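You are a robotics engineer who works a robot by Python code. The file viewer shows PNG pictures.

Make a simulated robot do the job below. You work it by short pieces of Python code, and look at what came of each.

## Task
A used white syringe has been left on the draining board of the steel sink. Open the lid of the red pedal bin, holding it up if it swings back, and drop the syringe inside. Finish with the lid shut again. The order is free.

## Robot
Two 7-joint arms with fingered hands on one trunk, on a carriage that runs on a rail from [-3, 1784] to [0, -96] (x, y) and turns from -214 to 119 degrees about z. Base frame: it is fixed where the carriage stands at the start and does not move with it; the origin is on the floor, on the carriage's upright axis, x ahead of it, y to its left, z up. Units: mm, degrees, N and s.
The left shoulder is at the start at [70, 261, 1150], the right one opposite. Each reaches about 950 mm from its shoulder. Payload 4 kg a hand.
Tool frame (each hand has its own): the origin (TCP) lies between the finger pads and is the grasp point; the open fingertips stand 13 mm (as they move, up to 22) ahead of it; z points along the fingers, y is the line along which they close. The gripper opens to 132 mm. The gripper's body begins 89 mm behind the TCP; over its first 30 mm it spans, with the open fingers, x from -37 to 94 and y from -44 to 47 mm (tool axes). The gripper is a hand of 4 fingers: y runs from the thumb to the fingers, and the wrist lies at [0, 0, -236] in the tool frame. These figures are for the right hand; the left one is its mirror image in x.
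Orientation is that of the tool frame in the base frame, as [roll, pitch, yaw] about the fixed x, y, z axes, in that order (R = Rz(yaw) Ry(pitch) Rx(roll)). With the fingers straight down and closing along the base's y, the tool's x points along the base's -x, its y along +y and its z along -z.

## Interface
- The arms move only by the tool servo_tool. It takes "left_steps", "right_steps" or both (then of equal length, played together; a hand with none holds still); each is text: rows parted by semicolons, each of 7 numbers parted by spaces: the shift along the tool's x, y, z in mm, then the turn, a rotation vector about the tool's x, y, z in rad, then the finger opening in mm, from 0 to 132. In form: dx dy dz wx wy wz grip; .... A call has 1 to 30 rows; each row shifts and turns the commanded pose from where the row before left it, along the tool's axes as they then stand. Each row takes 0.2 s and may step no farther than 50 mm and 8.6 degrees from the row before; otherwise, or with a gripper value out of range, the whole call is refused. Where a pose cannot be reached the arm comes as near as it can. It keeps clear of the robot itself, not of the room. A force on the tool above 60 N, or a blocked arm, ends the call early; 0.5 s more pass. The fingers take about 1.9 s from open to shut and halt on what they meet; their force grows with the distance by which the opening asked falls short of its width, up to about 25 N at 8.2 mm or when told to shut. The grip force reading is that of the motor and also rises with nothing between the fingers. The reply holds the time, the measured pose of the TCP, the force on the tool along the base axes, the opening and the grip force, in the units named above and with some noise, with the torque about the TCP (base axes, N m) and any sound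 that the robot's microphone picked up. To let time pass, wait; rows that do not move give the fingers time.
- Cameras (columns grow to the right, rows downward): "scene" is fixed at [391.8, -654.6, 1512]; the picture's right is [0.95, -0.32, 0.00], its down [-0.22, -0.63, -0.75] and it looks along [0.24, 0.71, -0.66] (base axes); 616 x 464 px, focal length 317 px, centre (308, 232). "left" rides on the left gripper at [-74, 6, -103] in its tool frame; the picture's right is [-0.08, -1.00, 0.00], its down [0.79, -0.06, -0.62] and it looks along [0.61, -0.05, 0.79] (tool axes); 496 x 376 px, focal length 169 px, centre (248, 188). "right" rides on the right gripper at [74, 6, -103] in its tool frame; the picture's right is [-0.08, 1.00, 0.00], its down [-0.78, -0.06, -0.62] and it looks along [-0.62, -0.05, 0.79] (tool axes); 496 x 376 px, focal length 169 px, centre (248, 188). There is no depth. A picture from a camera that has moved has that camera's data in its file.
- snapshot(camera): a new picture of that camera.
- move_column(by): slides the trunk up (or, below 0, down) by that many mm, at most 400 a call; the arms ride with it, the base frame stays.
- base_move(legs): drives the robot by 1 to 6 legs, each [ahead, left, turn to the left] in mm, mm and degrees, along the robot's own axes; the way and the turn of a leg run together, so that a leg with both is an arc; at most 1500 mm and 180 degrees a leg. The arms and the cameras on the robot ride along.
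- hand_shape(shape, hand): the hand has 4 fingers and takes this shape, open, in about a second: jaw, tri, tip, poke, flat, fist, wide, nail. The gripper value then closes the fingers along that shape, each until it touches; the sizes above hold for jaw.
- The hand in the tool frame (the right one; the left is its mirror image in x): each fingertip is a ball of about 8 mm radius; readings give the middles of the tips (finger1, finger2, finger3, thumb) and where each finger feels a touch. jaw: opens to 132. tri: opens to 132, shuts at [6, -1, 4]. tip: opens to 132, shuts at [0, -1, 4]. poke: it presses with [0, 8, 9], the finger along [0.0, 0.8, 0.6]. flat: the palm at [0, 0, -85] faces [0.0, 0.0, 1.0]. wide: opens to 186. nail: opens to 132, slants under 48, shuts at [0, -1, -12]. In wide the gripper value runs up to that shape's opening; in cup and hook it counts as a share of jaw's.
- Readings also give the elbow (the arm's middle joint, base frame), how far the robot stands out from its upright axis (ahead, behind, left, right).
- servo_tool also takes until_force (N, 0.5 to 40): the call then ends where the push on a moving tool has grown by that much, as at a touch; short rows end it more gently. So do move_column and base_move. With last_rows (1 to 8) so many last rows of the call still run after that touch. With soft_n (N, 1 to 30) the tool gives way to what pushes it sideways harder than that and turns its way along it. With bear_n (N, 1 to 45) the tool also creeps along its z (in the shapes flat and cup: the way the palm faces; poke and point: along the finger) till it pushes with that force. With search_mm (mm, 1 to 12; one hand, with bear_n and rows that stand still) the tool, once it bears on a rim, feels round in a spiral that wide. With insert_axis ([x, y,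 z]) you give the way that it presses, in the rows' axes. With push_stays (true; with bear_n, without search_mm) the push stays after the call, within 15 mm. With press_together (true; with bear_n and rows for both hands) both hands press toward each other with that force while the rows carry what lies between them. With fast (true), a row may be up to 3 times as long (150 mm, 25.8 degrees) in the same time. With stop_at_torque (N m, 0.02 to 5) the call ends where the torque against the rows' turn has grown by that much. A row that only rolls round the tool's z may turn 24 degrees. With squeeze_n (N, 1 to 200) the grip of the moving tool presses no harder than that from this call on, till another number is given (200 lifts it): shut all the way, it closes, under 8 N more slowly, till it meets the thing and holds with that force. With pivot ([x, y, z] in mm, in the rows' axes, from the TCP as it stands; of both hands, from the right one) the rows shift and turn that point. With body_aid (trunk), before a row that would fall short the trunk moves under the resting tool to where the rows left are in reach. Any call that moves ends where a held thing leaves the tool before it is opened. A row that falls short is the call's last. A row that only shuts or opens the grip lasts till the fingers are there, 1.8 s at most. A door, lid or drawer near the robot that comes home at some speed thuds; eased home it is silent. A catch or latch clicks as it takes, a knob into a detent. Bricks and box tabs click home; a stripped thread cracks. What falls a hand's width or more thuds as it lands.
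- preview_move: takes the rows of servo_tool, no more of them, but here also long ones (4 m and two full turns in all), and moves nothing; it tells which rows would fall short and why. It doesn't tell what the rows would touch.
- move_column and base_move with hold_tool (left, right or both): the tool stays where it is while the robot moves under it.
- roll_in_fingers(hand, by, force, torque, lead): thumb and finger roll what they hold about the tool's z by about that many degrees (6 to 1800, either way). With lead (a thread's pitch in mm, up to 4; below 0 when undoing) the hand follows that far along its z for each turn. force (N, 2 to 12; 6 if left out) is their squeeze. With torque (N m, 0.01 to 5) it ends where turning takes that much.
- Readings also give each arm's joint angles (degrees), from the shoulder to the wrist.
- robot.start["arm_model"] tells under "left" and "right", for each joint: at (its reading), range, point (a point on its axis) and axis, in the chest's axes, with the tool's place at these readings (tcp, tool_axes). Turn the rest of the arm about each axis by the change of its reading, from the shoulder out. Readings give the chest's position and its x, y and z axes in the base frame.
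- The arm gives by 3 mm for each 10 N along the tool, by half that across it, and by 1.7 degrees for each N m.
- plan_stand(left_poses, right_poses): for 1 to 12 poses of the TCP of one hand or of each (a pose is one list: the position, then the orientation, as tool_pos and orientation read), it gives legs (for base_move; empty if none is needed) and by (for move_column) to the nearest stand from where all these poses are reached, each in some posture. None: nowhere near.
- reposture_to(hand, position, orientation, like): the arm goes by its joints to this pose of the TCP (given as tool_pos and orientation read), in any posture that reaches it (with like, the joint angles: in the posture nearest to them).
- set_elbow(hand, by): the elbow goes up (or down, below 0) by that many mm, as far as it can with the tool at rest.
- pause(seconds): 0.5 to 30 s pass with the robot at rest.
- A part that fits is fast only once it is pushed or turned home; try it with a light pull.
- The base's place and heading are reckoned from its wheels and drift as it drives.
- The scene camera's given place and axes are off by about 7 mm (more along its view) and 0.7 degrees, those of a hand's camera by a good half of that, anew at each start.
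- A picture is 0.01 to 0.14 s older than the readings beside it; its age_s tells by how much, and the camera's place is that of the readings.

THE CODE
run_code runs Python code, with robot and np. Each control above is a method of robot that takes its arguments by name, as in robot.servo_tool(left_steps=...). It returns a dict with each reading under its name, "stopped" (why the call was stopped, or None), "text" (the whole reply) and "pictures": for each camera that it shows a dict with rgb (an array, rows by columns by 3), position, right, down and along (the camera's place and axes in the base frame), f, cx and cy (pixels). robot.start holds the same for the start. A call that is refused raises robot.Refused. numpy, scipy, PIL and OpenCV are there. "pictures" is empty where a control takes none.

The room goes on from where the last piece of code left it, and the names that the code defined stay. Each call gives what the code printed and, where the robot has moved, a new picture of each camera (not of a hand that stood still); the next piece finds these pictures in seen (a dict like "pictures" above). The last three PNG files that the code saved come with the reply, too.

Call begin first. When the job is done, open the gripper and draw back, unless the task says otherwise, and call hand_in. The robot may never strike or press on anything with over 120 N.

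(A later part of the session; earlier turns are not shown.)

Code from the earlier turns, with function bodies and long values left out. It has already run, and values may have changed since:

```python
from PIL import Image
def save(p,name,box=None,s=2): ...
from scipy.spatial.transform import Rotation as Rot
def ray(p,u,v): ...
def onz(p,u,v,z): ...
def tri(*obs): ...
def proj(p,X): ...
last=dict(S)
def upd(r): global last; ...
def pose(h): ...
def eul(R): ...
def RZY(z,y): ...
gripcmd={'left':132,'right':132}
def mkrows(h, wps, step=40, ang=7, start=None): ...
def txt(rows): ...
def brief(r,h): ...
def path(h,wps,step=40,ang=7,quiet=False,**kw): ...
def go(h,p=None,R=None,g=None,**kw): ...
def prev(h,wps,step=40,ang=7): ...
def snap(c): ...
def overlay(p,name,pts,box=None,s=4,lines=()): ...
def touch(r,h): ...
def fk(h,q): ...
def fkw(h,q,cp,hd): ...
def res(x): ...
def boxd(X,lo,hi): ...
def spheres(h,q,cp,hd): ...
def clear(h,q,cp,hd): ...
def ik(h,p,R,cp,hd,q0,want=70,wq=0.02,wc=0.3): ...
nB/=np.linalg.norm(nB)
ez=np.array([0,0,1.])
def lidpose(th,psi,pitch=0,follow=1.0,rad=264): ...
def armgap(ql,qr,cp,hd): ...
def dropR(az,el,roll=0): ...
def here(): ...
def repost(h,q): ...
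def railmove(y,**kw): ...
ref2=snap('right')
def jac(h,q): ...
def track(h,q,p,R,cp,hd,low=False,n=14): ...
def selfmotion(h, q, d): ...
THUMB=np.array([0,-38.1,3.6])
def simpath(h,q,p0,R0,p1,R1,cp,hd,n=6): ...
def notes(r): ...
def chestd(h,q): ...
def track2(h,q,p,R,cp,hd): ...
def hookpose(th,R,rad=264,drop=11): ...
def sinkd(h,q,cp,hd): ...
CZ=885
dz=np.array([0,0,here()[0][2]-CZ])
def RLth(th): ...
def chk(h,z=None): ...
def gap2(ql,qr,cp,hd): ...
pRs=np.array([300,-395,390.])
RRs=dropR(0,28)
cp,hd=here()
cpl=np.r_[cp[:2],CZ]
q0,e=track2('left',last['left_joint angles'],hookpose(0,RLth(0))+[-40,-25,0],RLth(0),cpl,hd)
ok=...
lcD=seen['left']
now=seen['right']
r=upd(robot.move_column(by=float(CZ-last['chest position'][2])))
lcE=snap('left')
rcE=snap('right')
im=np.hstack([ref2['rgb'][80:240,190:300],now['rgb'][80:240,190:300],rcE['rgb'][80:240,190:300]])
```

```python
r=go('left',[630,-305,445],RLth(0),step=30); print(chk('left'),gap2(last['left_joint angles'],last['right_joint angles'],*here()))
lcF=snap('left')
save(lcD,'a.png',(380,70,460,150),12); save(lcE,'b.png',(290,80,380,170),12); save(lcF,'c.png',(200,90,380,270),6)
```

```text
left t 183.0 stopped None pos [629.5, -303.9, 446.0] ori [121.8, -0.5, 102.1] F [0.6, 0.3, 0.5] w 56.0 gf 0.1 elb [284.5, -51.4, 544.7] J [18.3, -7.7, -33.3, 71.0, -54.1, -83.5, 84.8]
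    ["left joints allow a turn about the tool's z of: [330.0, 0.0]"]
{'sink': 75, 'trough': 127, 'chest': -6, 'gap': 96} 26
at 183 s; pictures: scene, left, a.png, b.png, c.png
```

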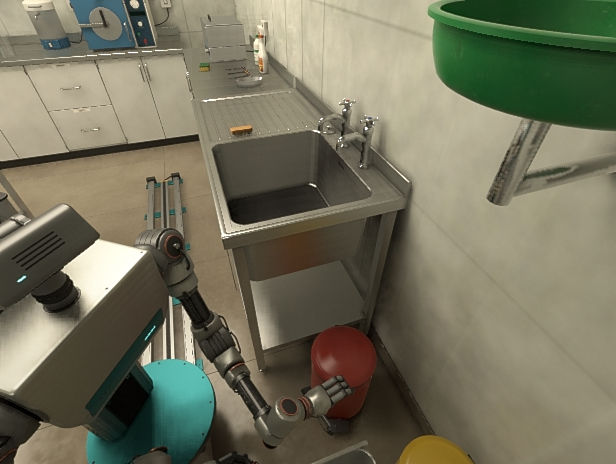

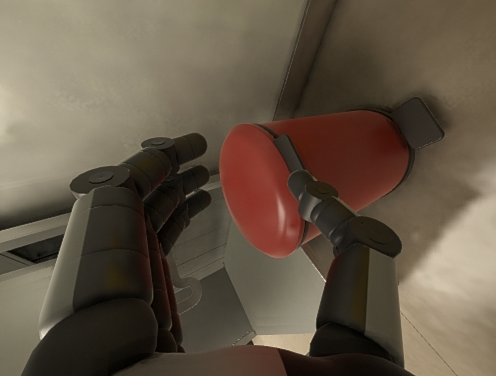

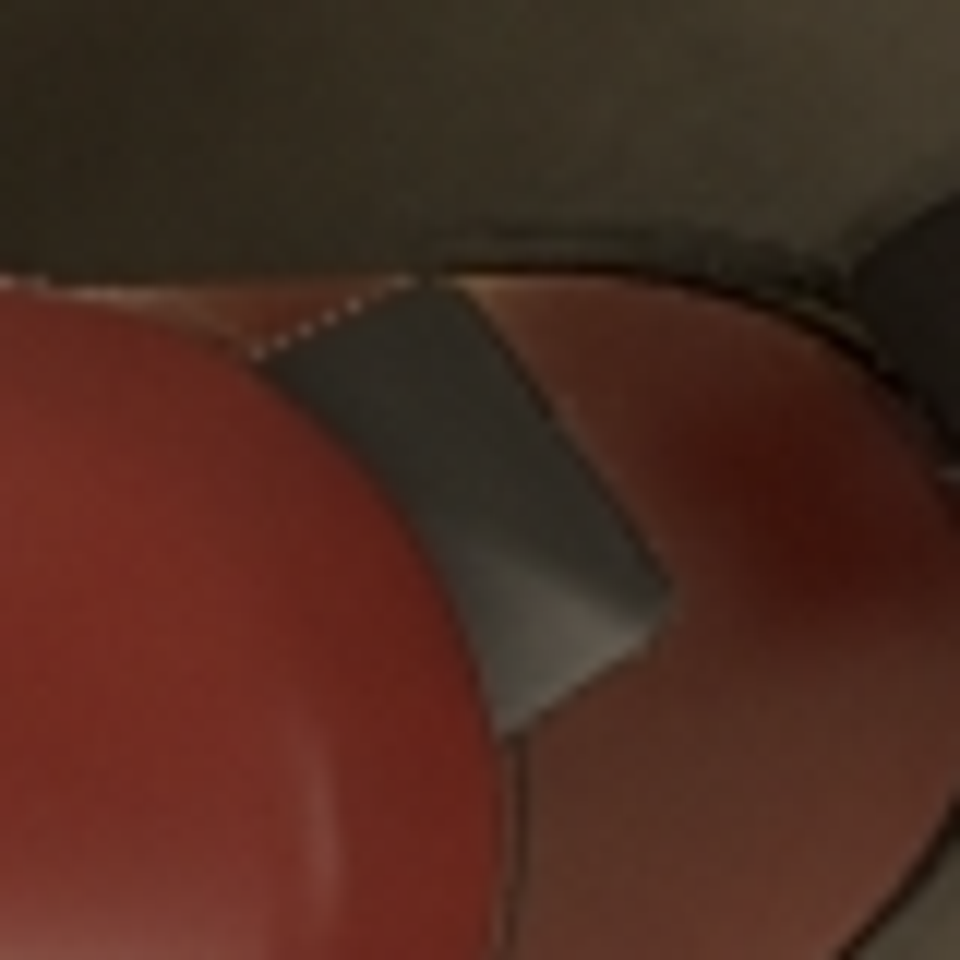

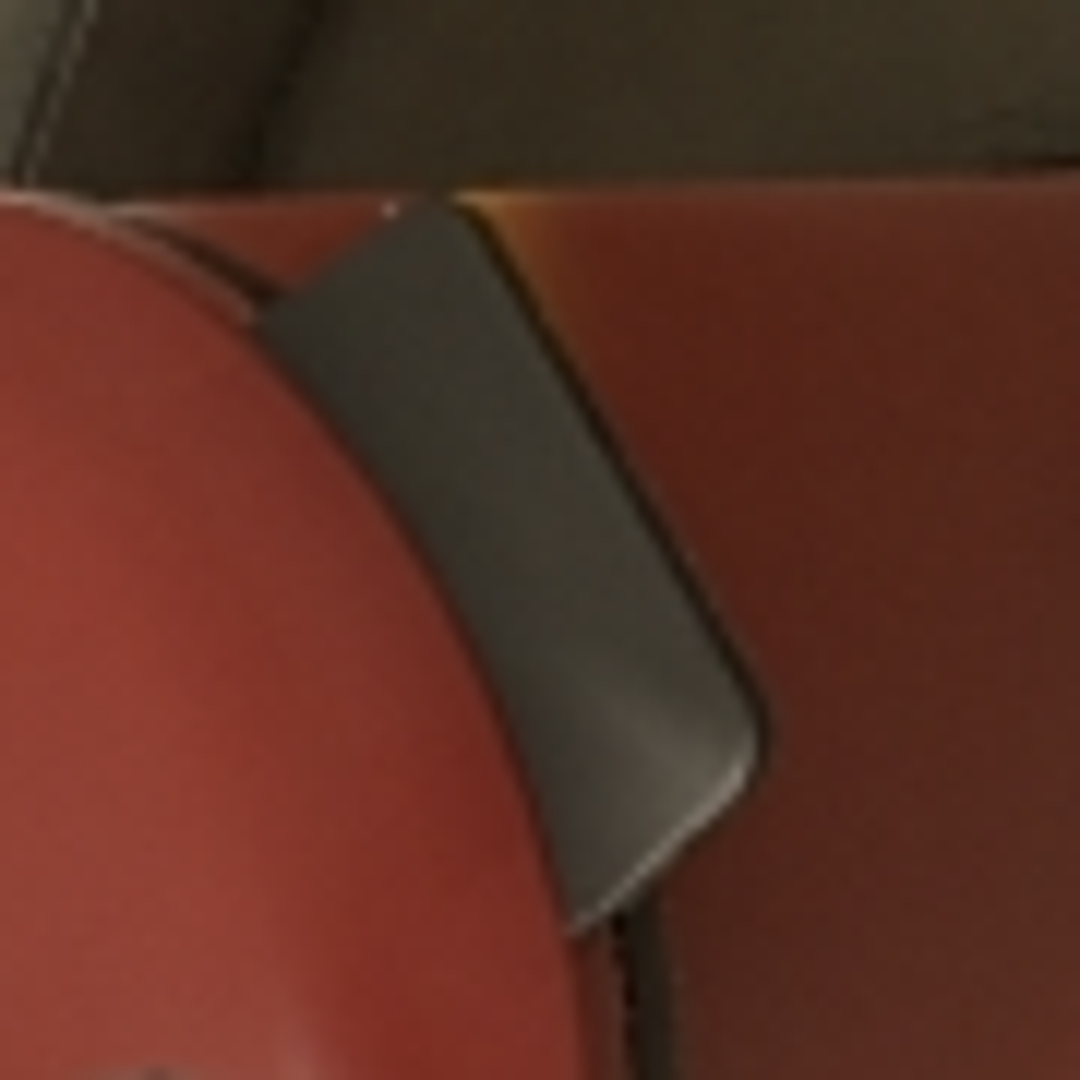

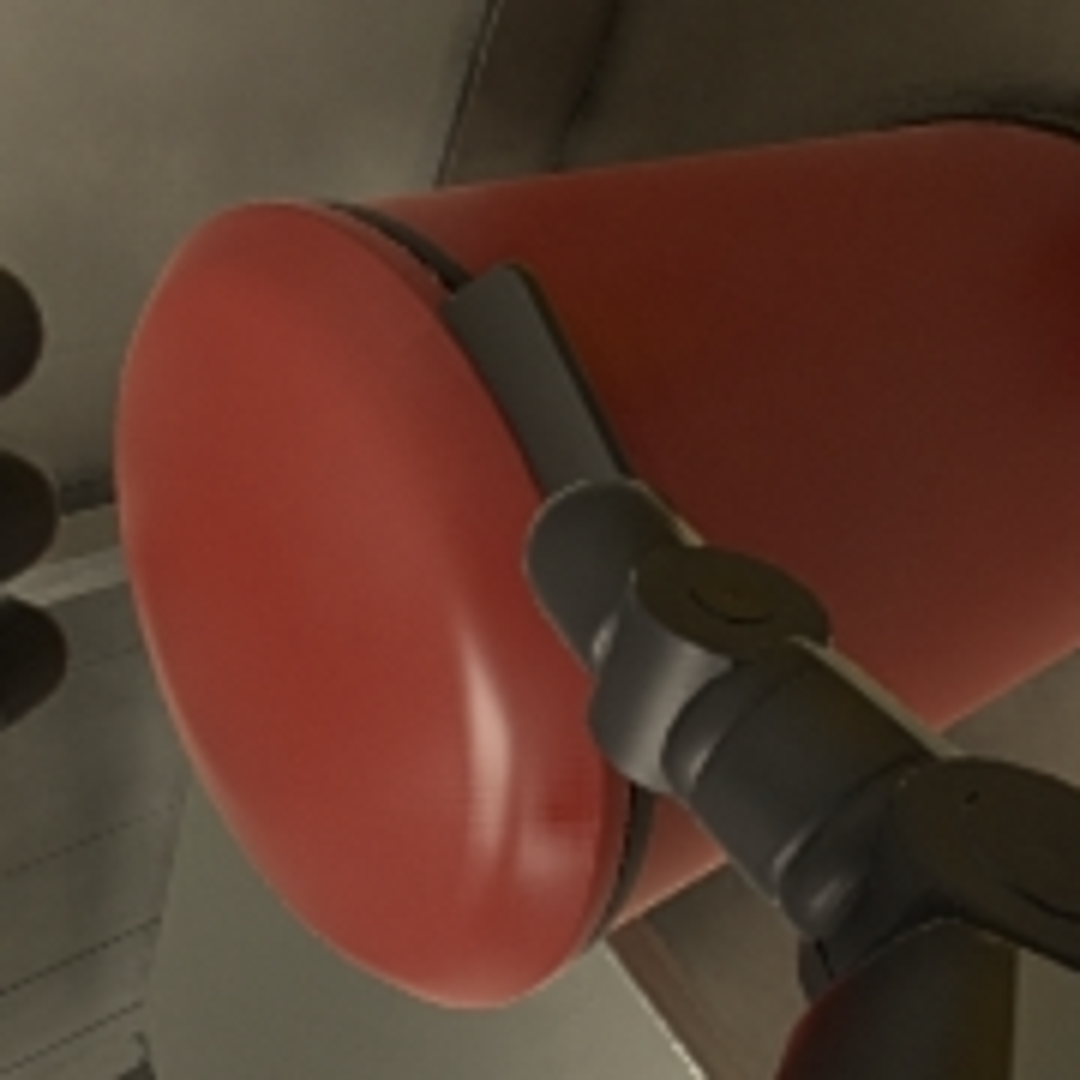

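```python
D=lambda x,y:(lcD,380+x/12,70+y/12); E=lambda x,y:(lcE,290+x/12,80+y/12); F=lambda x,y:(lcF,200+x/6,90+y/6)
fo=tri(D(440,270),E(448,190),F(512,256)); fi=tri(D(252,360),E(253,322),F(441,306))
no=tri(D(678,620),E(772,752)); ni=tri(D(500,738),E(570,932))
for n,v in zip(('far outer','far inner','near outer','near inner'),(fo,fi,no,ni)): print(n,v)
# the rim's black band, from the pictures
o=[(lcF,200+x/6,90+y/6) for x,y in [(335,207),(400,235),(455,283),(632,800),(625,870),(598,935)]]+[(lcE,290+x/12,80+y/12) for x,y in [(140,222),(260,302),(620,930),(632,1050)]]+[(lcE,x/3,y/3) for x,y in [(1028,560)]]+[(lcD,380+512/12,70+800/12)]
sil=[(lcE,x/3,y/3) for x,y in [(850,286),(900,700)]]
lcDd=lcD['rgb'].astype(float)
def redmask(p):
    a=p['rgb'].astype(float); return (a[...,0]>1.7*a[...,1])&(a[...,0]>1.7*a[...,2])&(a[...,0]>50)
e=(no[0]-fo[0]); e[2]=0; e/=np.linalg.norm(e); n=np.array([-e[1],e[0],0]); n*=np.sign(n@nB); print('n',n.round(3),np.degrees(np.arctan2(n[1],n[0])))
mid_o=(fo[0]+no[0])/2; mid_i=(fi[0]+ni[0])/2; print(mid_o,mid_i,np.linalg.norm(fo[0]-no[0]))
def circ(c,r): return [np.array(c)+[r*np.cos(a),r*np.sin(a),0] for a in np.linspace(0,2*np.pi,60)]
Rl=122; c=mid_i-n*np.sqrt(Rl**2-33**2); print('centre',c)
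overlay(lcD,'a.png',[fo[0],fi[0],no[0],ni[0]],(300,70,470,210),7,lines=[circ(c,Rl)])
overlay(lcE,'b.png',[fo[0],fi[0],no[0],ni[0]],(220,70,390,250),6,lines=[circ(c,Rl)])
overlay(lcF,'c.png',[fo[0],fi[0],no[0],ni[0],pose('left')[0]+pose('left')[1].apply(THUMB)],(200,90,380,270),6,lines=[circ(c,Rl)])
```

```text
far outer (array([ 685.5, -297.5,  357.6]), [0.4, 1.0, 1.0])
far inner (array([ 699.2, -277.6,  358.4]), [0.3, 0.5, 0.4])
near outer (array([ 623.3, -271.9,  361.6]), [0.9, 0.9])
near inner (array([ 627.9, -248.6,  364.3]), [0.4, 0.4])
n [-0.4 -0.9  0. ] -112.3781238687859
[ 654.4 -284.7  359.6] [ 663.6 -263.1  361.4] 67.40802364462145
centre [ 708.3 -154.5  361.4]
at 183 s; pictures: a.png, b.png, c.png
```

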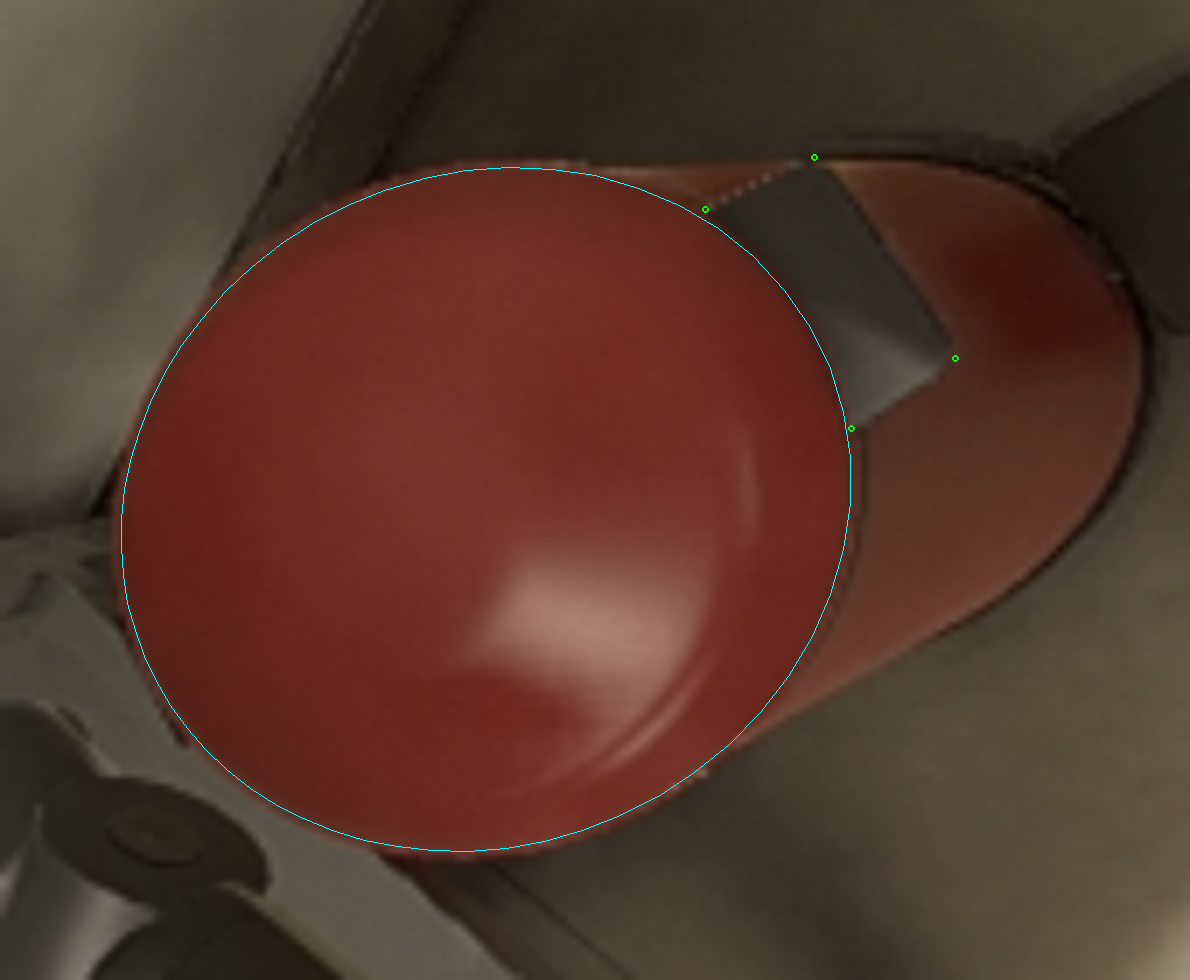

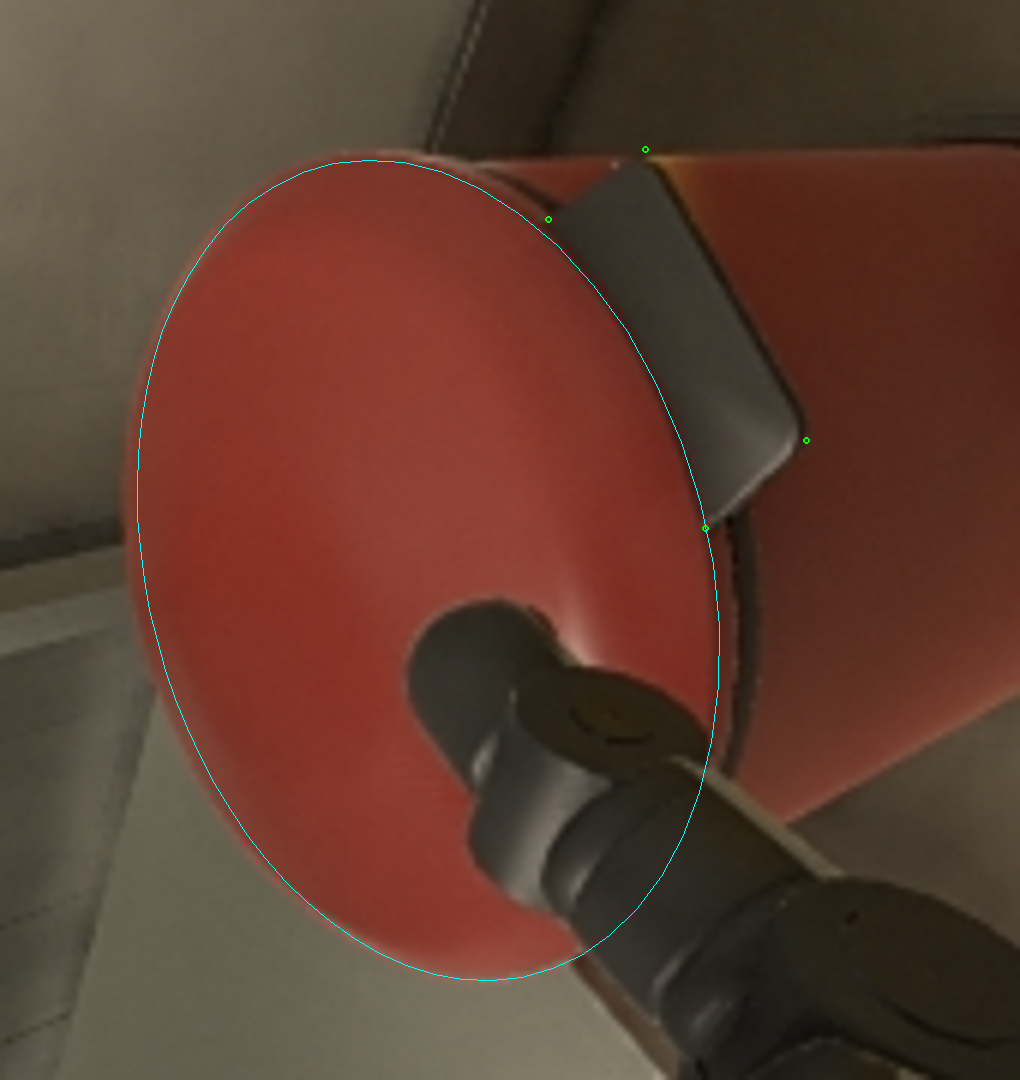

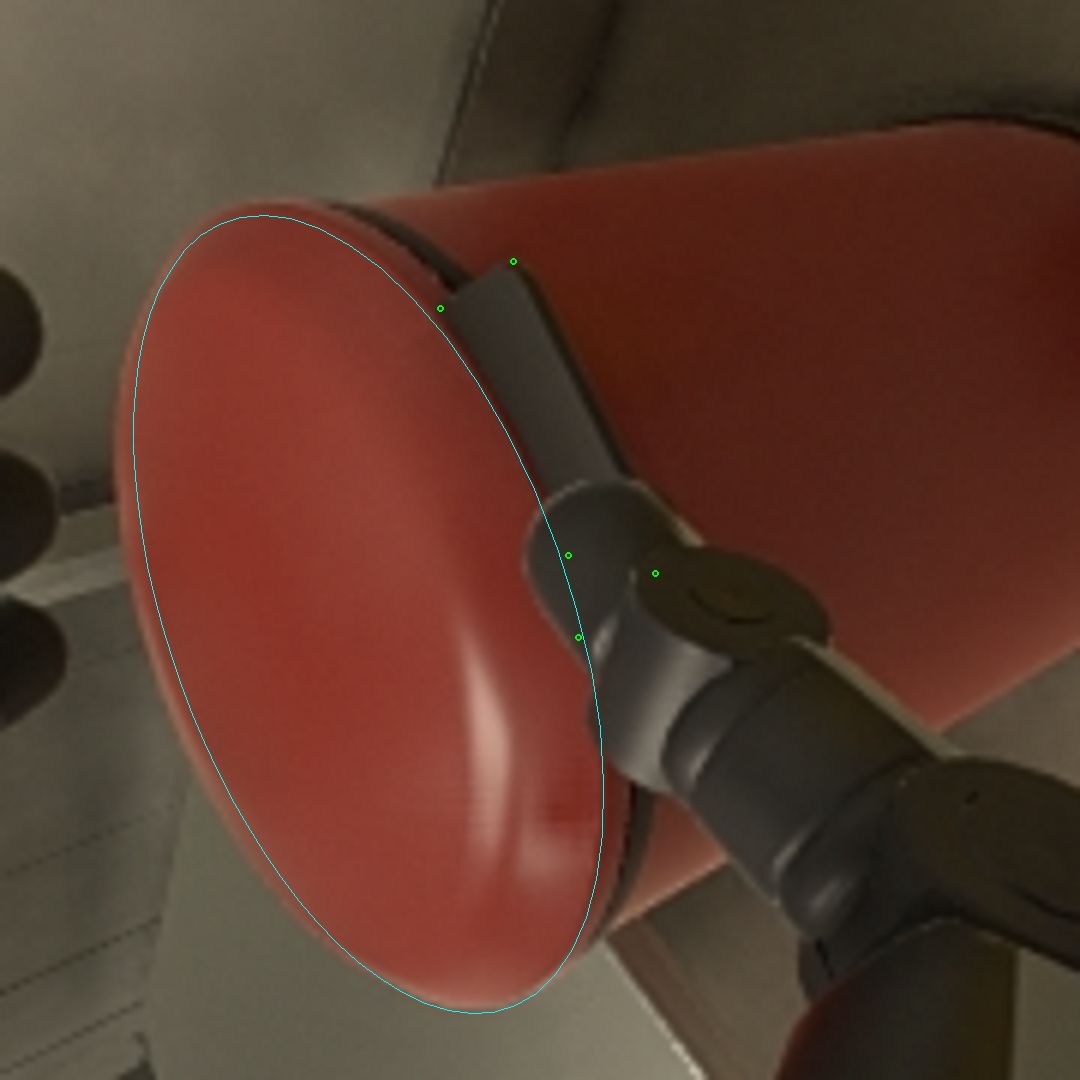

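```python
print('hinge corners',onz(lcD,300+98/7,70+505/7,358),onz(lcD,300+185/7,70+745/7,358))
nB=n.copy(); cB=np.array([709.2,-152.5,360.]); axH=np.cross(nB,ez)
HINGE=cB-129*nB+[0,0,-3]
def thumb(): p,R=pose('left'); return p+R.apply(THUMB)
def lidco(X): d=X-cB; return np.round([d@nB,d@-axH,X[2]],1)
def tpose(rad,z,lat=-5,R=None):
    R=R or RLth(0); X=cB+nB*rad-axH*lat; X[2]=z; return X-R.apply(THUMB)
def toolplane(p,u,v,x):
    P,R=pose('left'); o,d=ray(p,u,v); o=R.inv().apply(o-P); d=R.inv().apply(d); return o+d*(x-o[0])/d[0]
print('DIP',toolplane(lcF,200+733/6,90+597/6,-9),'PIP',toolplane(lcF,375,234.5,-11),'tip',toolplane(lcF,200+590/6,90+545/6,0))
print('thumb now',lidco(thumb()),'tab outer',lidco(mid_o))
cp,hd=here()
for rad,z in ((168,380),(168,340),(134,340)):
    q,e=track2('left',last['left_joint angles'],tpose(rad,z),RLth(0),cp,hd); print(tpose(rad,z),np.round(q),round(e),sinkd('left',q,cp,hd),gap2(q,last['right_joint angles'],cp,hd))
```

```text
hinge corners [829.5 -88.7 358. ] [728.3 -25.2 358. ]
DIP [ -9.  -50.2 -15.1] PIP [-11.  -63.  -51.7] tip [  0.  -41.6   6.4]
thumb now [179.7 -30.3 411.7] tab outer [143.1  -0.3 359.6]
[ 657.4 -302.4  414.2] [ 21.  -6. -32.  63. -52. -78.  89.] 0 69 35
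[ 657.4 -302.4  374.2] [ 22.  -5. -35.  56. -51. -75.  97.] 0 65 33
[ 670.3 -270.9  374.2] [ 19.  -3. -32.  61. -52. -74.  93.] 0 55 59
at 183 s; pictures: none, as the robot has not moved
```

```python
r=go('left',tpose(185,400),RLth(0),quiet=True)
r=upd(robot.hand_shape(shape='tip',hand='left')); gripcmd['left']=30
r=upd(robot.servo_tool(left_steps='0 0 0 0 0 0 30')); touch(r,'left')
THUMB=np.array(r['left_fingertips'][3]); THUMB[0]=0
RL0=dropR(12,27,90)
def RLth(th): s=min(1,th/60); return dropR(12+8*s,27+6*s,90)
r=path('left',[(tpose(172,385),RLth(0),None),(tpose(168,342),RLth(0),None)],step=20); touch(r,'left'); touch(r,'right')
print(lidco(thumb()),chk('left'),gap2(last['left_joint angles'],last['right_joint angles'],*here()))
lcG=snap('left')
overlay(lcG,'a.png',[fo[0],fi[0],no[0],ni[0],thumb()],(160,80,380,280),6,lines=[circ(cB,125)])
```

```text
w 30.8 gf 0.0 tips [[-23.7, 100.9, -10.3], [-0.4, 23.4, 4.7], [22.8, 99.1, -8.8], [0.7, -25.0, 4.6]] touch None
left t 188.9 stopped None pos [647.3, -304.0, 366.7] ori [116.9, 0.2, 101.9] F [-0.8, -0.5, 0.0] w 30.7 gf 0.2 elb [302.6, -57.4, 547.1] J [21.1, -6.7, -36.1, 50.8, -58.7, -74.5, 102.9]
    ["left joints allow a turn about the tool's z of: [330.0, -40.0]"]
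   w 30.7 gf 0.2 tips [[-22.8, 101.7, -12.3], [-0.4, 23.4, 4.7], [22.8, 99.1, -8.8], [0.7, -25.0, 4.6]] touch None
   w 12.8 gf 8.1 tips [[22.5, 13.0, 4.5], [-0.2, 12.7, 4.9], [-22.5, 14.1, 4.7], [0.1, -16.5, 3.6]] touch [[23.0, 5.9, 7.2], [0.7, 6.8, 6.0], [-23.2, 6.7, 6.8], [0.1, -8.7, 5.8]]
[167.8  -5.5 342.3] {'sink': 71, 'trough': 177, 'chest': -3, 'gap': 108} 28
at 189 s; pictures: scene, left, a.png
```

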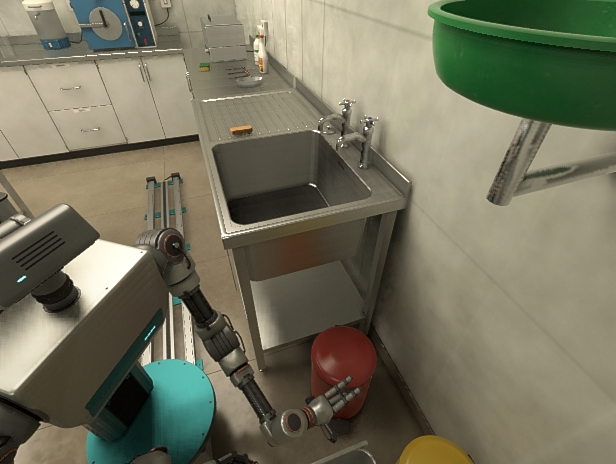

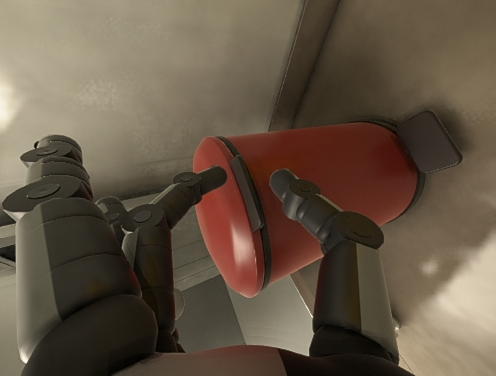

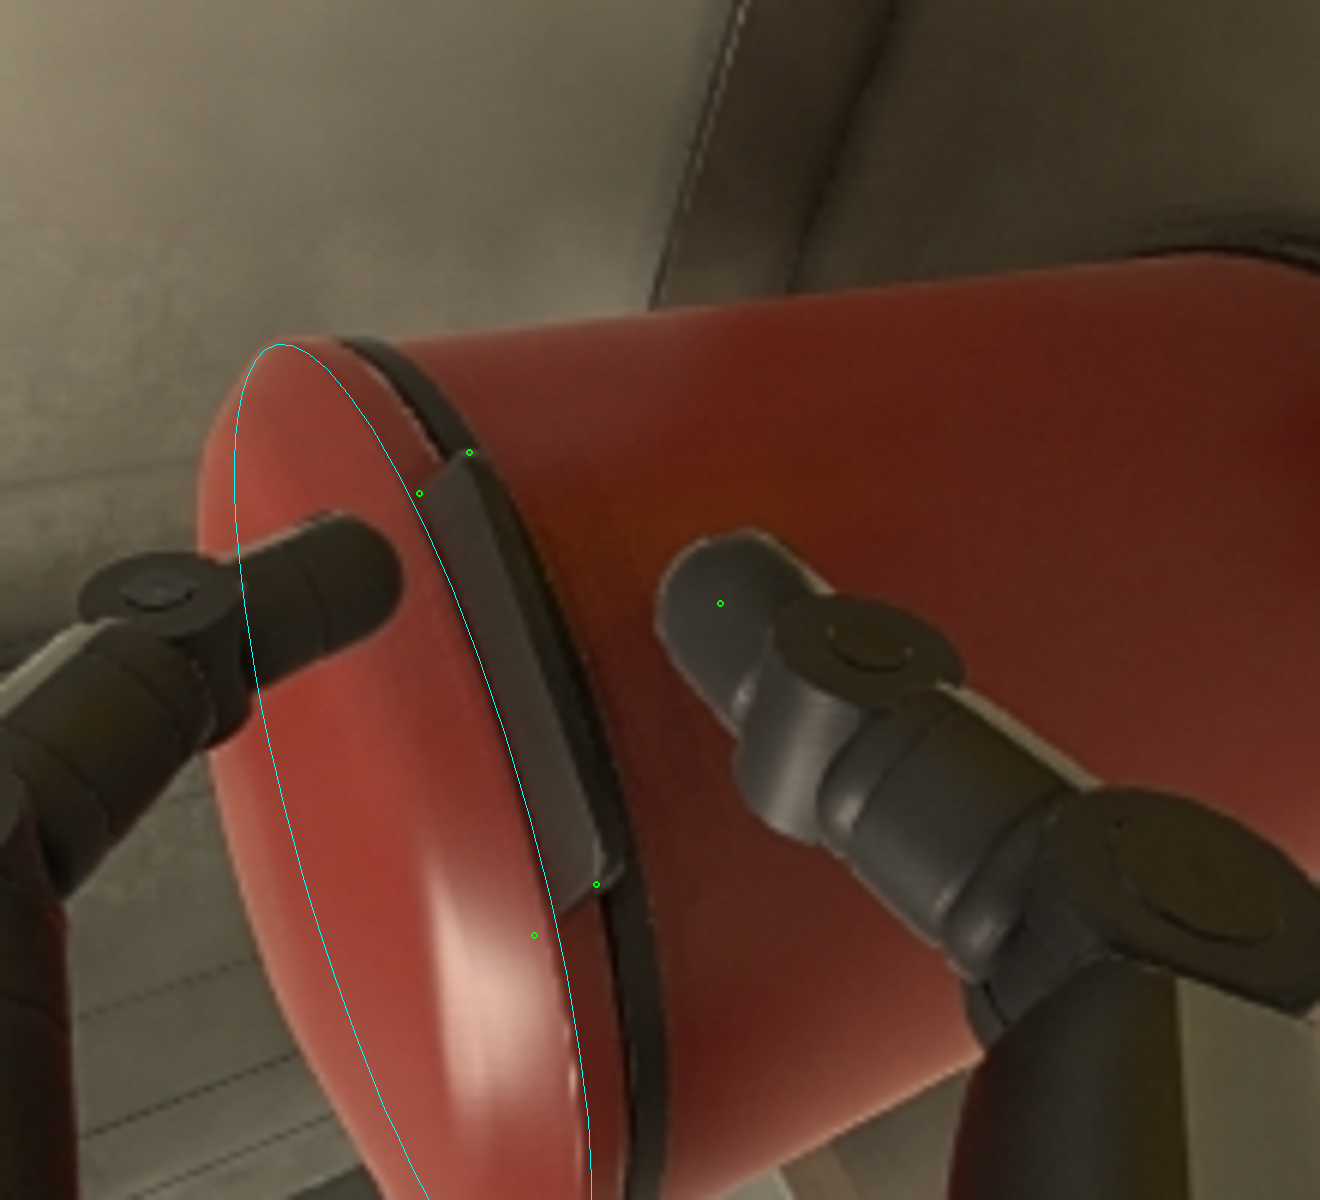

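```python
G=lambda x,y:(lcG,160+x/6,80+y/6)
print(tri(D(440,270),E(448,190),F(512,256),G(468,448)),tri(D(252,360),E(253,322),F(441,306),G(418,498)),tri(D(678,620),E(772,752),G(607,880)),tri(D(500,738),E(570,932),G(556,922)))
r=upd(robot.servo_tool(left_steps='0 0 0 0 0 0 38')); gripcmd['left']=38; touch(r,'left')
THUMB=np.array([0,-28.8,4.3])
r=go('left',tpose(152,339),RLth(0),step=10,quiet=True)
r=go('left',tpose(132,339),RLth(0),step=3,until_force=2.5); touch(r,'left'); print(lidco(thumb()),chk('left'))
lcH=snap('left')
overlay(lcH,'a.png',[fo[0],fi[0],no[0],ni[0],thumb()],(160,80,380,280),6,lines=[circ(cB,125)])
save(snap('scene'),'b.png',(270,310,400,450),8)
```

```text
(array([ 685.7, -297.6,  357.6]), [0.5, 1.1, 0.8, 0.5]) (array([ 698.9, -277.7,  358.9]), [0.1, 0.4, 0.7, 0.5]) (array([ 623.7, -271.4,  359.7]), [0.9, 1.0, 0.2]) (array([ 629.1, -247.1,  359.8]), [0.9, 0.9, 0.4])
   w 37.9 gf 0.0 tips [[-22.8, 101.7, -12.3], [-0.4, 27.1, 5.2], [22.8, 99.1, -8.8], [0.5, -27.9, 4.0]] touch None
left t 192.0 stopped None pos [663.9, -270.8, 367.6] ori [117.1, -0.3, 101.9] F [-0.1, -0.1, 0.0] w 38.1 gf 0.0 elb [307.5, -26.4, 538.9] J [18.8, -2.2, -35.9, 57.0, -56.3, -74.1, 100.0]
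    ["left joints allow a turn about the tool's z of: [330.0, -70.0]"]
   w 38.1 gf 0.0 tips [[-22.8, 101.7, -12.3], [-0.4, 27.1, 5.2], [22.8, 99.1, -8.8], [-0.3, -29.0, 4.2]] touch None
[131.8  -4.6 340. ] {'sink': 53, 'trough': 201, 'chest': 14, 'gap': 133}
at 192 s; pictures: scene, left, a.png, b.png
```

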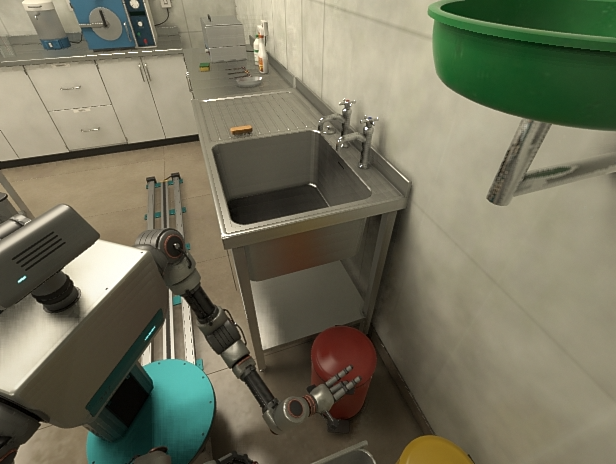

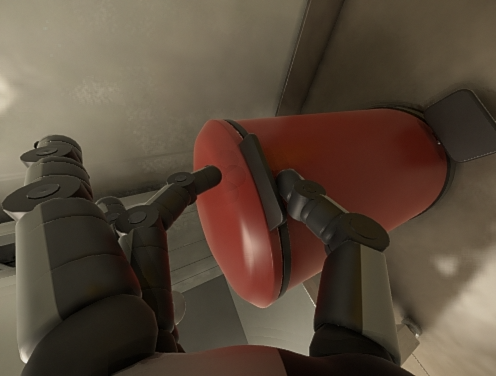

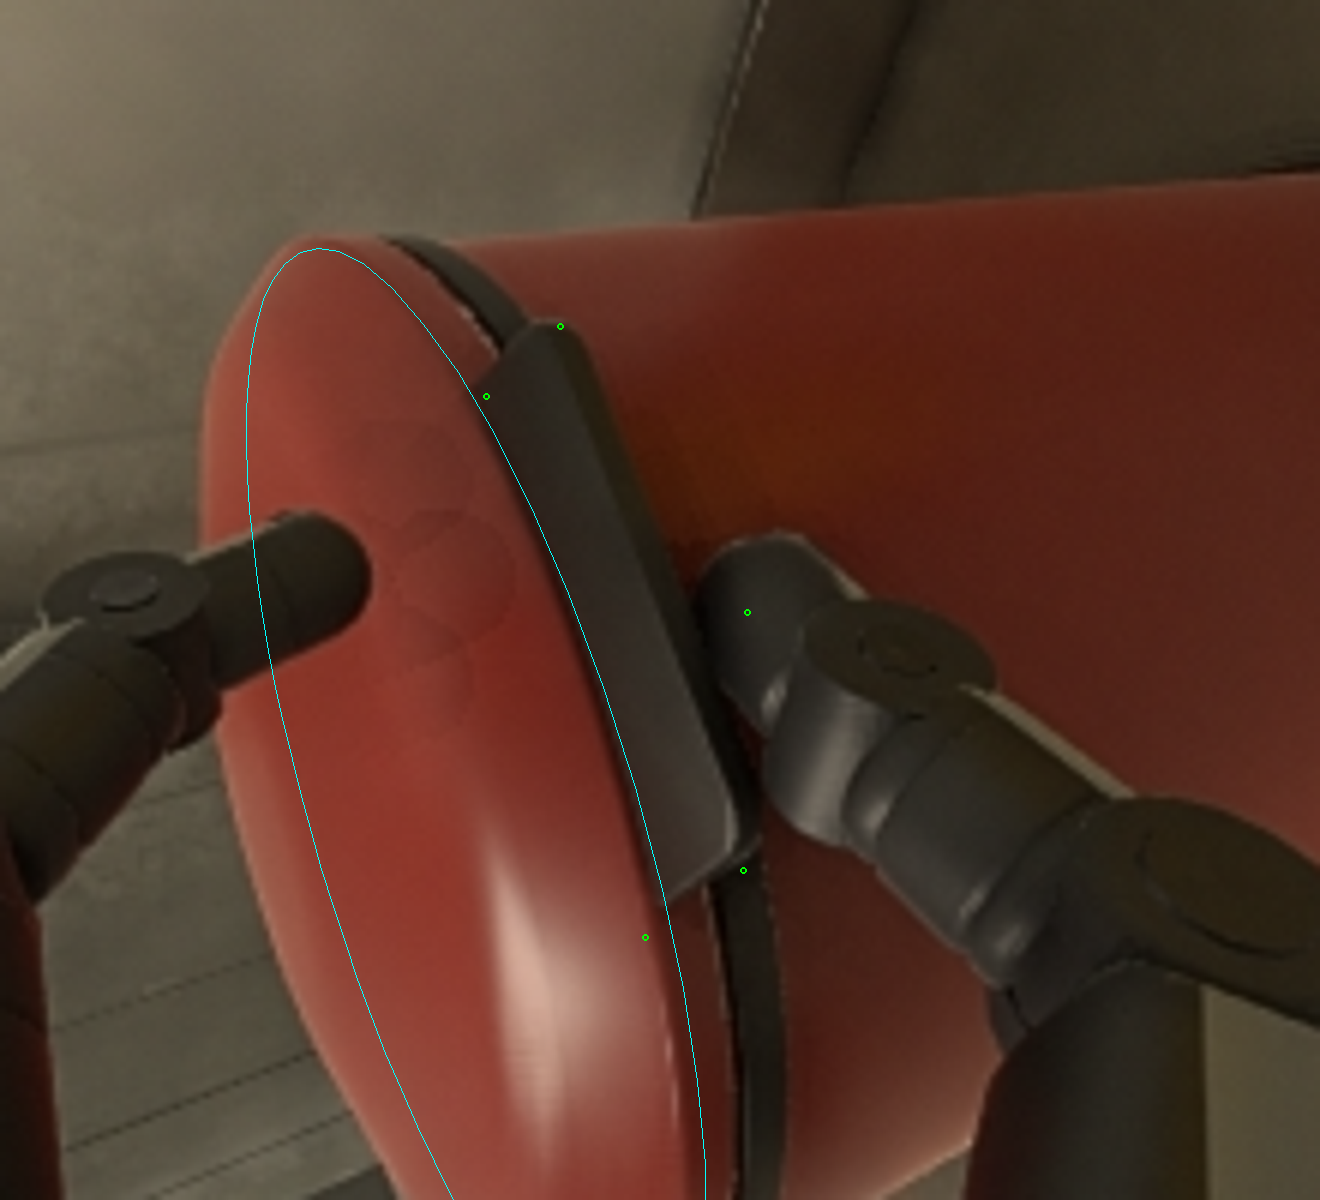

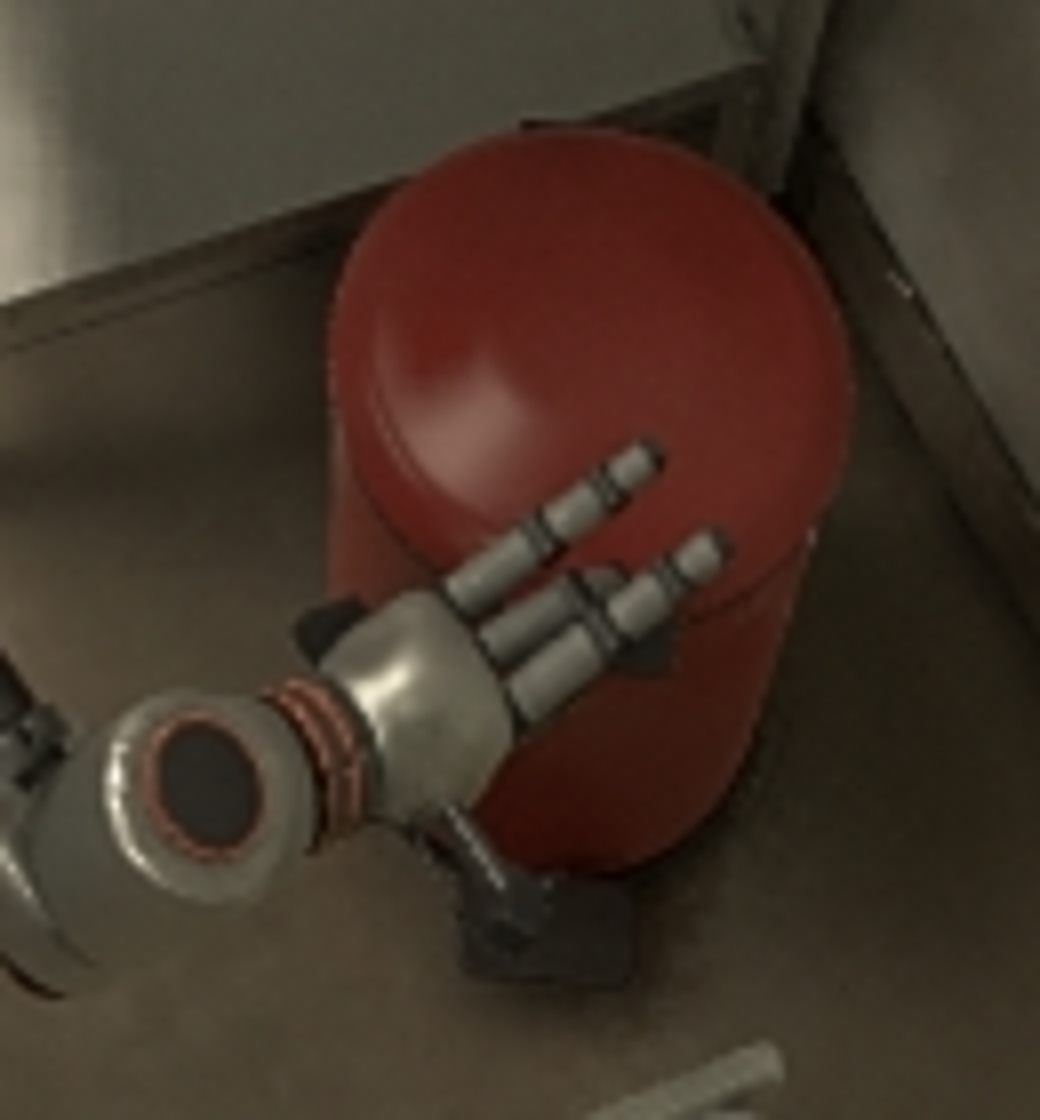

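```python
r=upd(robot.set_elbow(hand='left',by=-40)); brief(r,'left'); print(chk('left'))
def hookX(th,rad=260,drop=11,lat=-5):
    Q=Rot.from_rotvec(axH*np.radians(th)); return HINGE+Q.apply(nB*rad-ez*drop)-axH*lat
def hookpose(th,rad=260,drop=11): R=RLth(th); return hookX(th,rad,drop)-R.apply(THUMB),R
print(lidco(hookX(0)))
r=path('left',[(*hookpose(t),None) for t in (0,3,6,9,12)],step=5,until_force=10); touch(r,'left'); touch(r,'right'); print(chk('left'))
def lidlines(th):
    Q=Rot.from_rotvec(axH*np.radians(th)); T=lambda X:HINGE+Q.apply(np.array(X)-HINGE)
    tab=[cB+nB*a-axH*b for a,b in ((119,35),(143.5,35),(143.5,-35),(119,-35))]
    return [[T(X) for X in circ(cB,125)],[T(X) for X in tab],circ(cB+[0,0,-10],122)]
lcI=snap('left')
overlay(lcI,'a.png',[thumb()],(160,80,380,280),6,lines=lidlines(12))
```

```text
left t 192.5 stopped None pos [663.8, -270.8, 367.5] ori [117.1, -0.3, 101.9] F [0.0, 0.6, 0.0] w 38.1 gf 0.1 elb [307.5, -26.4, 538.9] J [18.8, -2.2, -35.9, 56.9, -56.3, -74.1, 100.0]
    ['left hand out of reach, approached as far as the arm can: row 1']
{'sink': 53, 'trough': 201, 'chest': 14, 'gap': 133}
[131.  -5. 346.]
left t 195.8 stopped None pos [665.4, -264.9, 427.1] ori [117.8, -0.1, 103.7] F [-0.1, -0.8, -1.0] w 38.6 gf 0.0 elb [303.2, -22.7, 540.0] J [18.0, -2.5, -32.8, 68.9, -54.8, -80.0, 89.8]
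    ["left joints allow a turn about the tool's z of: [330.0, -70.0]"]
   w 38.6 gf 0.0 tips [[-22.8, 101.7, -12.3], [-0.4, 27.1, 5.2], [22.8, 99.1, -8.8], [-0.3, -29.0, 4.2]] touch [None, None, None, [1.6, -23.1, -1.7]]
   w 12.3 gf 7.8 tips [[22.5, 13.0, 4.5], [0.4, 12.9, 5.6], [-22.5, 14.1, 4.7], [0.0, -15.6, 3.3]] touch [[22.9, 6.7, 7.1], [0.9, 7.4, 5.6], [-22.2, 7.9, 7.0], [0.1, -8.9, 5.3]]
{'sink': 54, 'trough': 167, 'chest': 14, 'gap': 131}
at 196 s; pictures: scene, left, a.png
```

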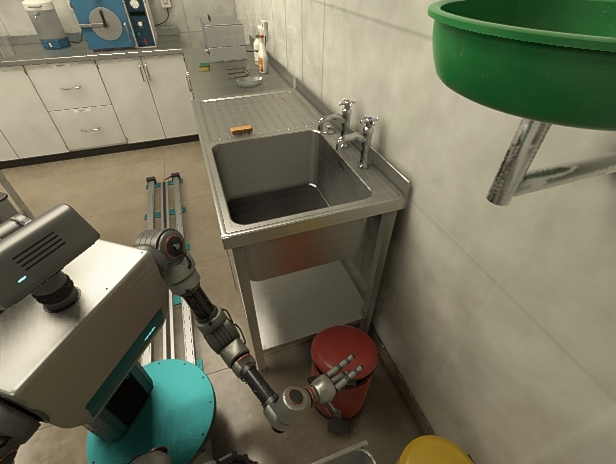

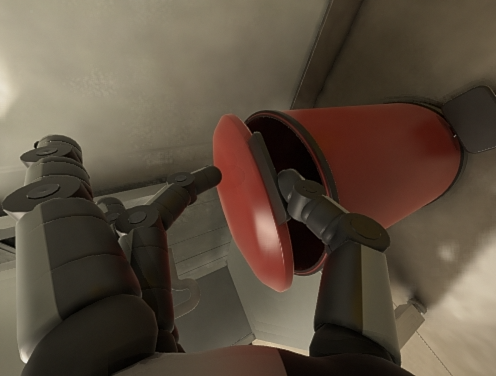

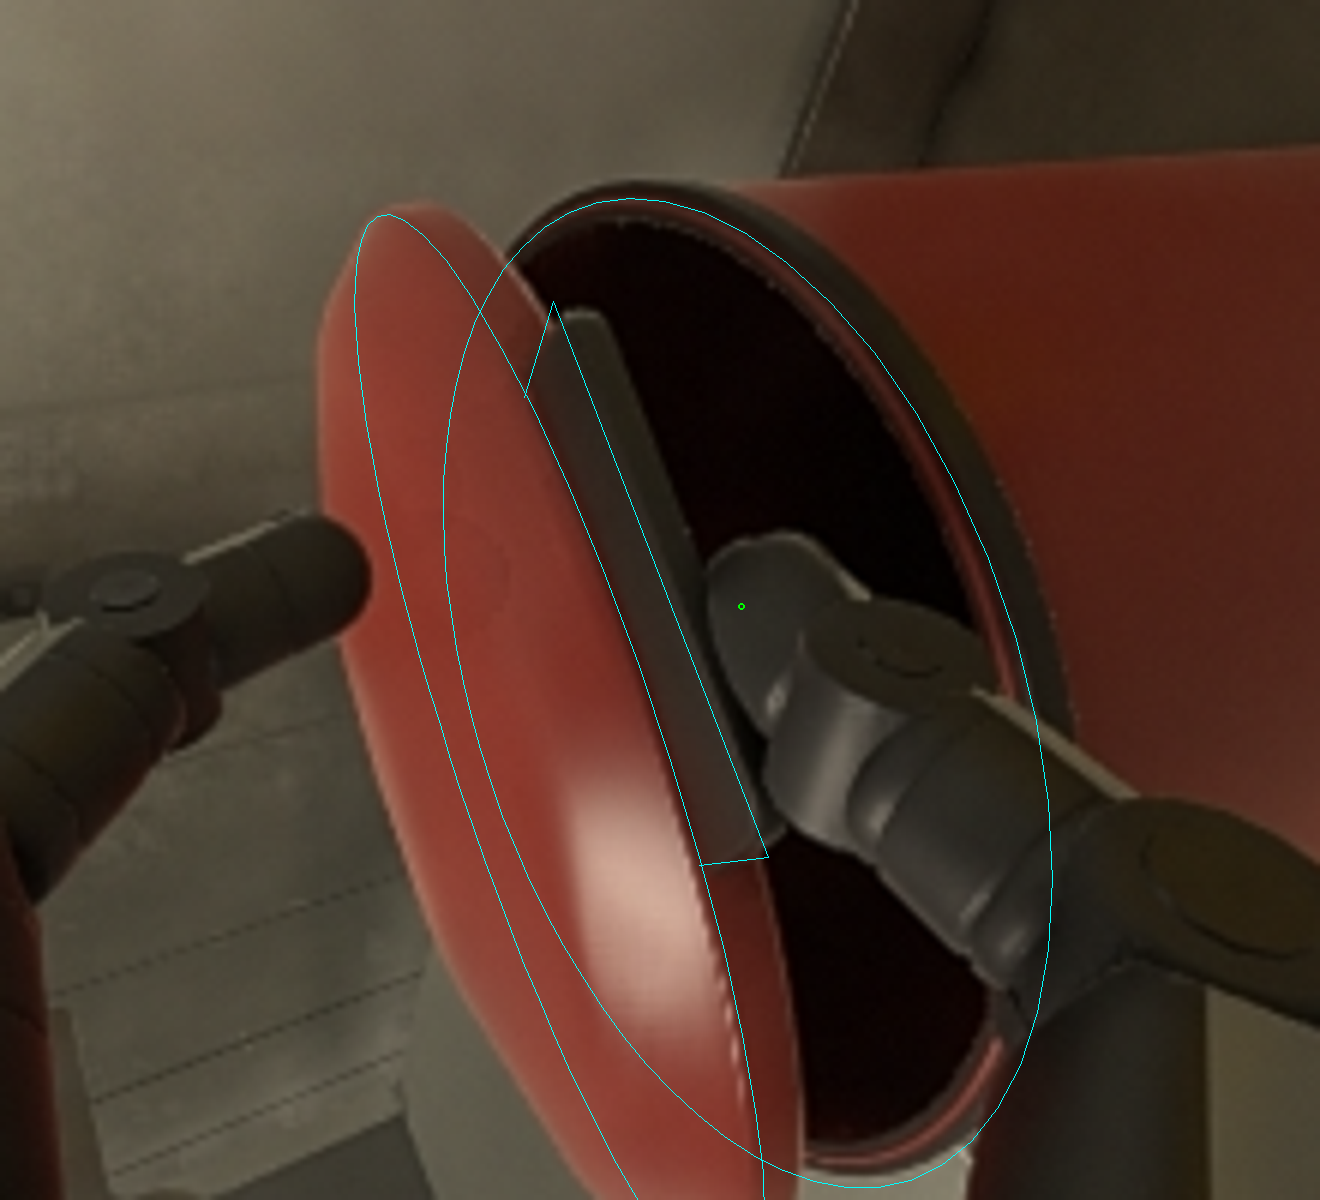

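```python
cp,hd=here()
def RLth(th):
    if th<=12: s=th/60; return dropR(12+8*s,27+6*s,90)
    s=min(1,(th-12)/48); return dropR(13.6+(AZ1-13.6)*s,28.2+5*s,90)
for AZ1 in (20,27):
    q=np.array(last['left_joint angles']); o=[]
    for th in (20,30,38,46,54,60,65):
        q,e=track2('left',q,*hookpose(th),cp,hd); o.append(sinkd('left',q,cp,hd))
    print(AZ1,o,np.round(q))
AZ1=25
r=path('left',[(*hookpose(t,259),None) for t in np.linspace(14,38,9)],step=15); touch(r,'left'); touch(r,'right'); print(chk('left'))
lcJ=snap('left')
overlay(lcJ,'a.png',[thumb()],(160,60,420,300),5,lines=lidlines(38))
```

```text
20 [52, 48, 43, 35, 25, 16, 6] [ 22.   4. -18. 103. -44. -98.  57.]
27 [55, 53, 49, 43, 35, 28, 19] [  24.    2.  -18.   98.  -48. -101.   61.]
left t 198.1 stopped None pos [683.0, -224.6, 534.6] ori [121.1, -0.1, 109.8] F [1.2, -0.5, -1.2] w 38.7 gf 0.1 elb [316.5, -30.8, 547.7] J [20.6, -2.5, -26.5, 86.0, -51.1, -92.3, 73.4]
    ["left joints allow a turn about the tool's z of: [330.0, -40.0]"]
   w 38.7 gf 0.1 tips [[-22.8, 101.7, -12.3], [-0.4, 27.1, 5.2], [22.8, 99.1, -8.8], [0.1, -28.7, 2.9]] touch [None, None, None, [4.0, -21.0, 4.5]]
   w 12.3 gf 8.0 tips [[22.5, 13.0, 4.5], [0.4, 12.9, 5.6], [-23.0, 13.8, 6.1], [0.0, -15.6, 3.3]] touch [[23.1, 6.6, 6.4], [-0.3, 7.4, 6.1], [-22.4, 8.2, 6.6], [-0.3, -7.3, 5.9]]
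{'sink': 48, 'trough': 143, 'chest': 15, 'gap': 201}
at 198 s; pictures: scene, left, a.png
```

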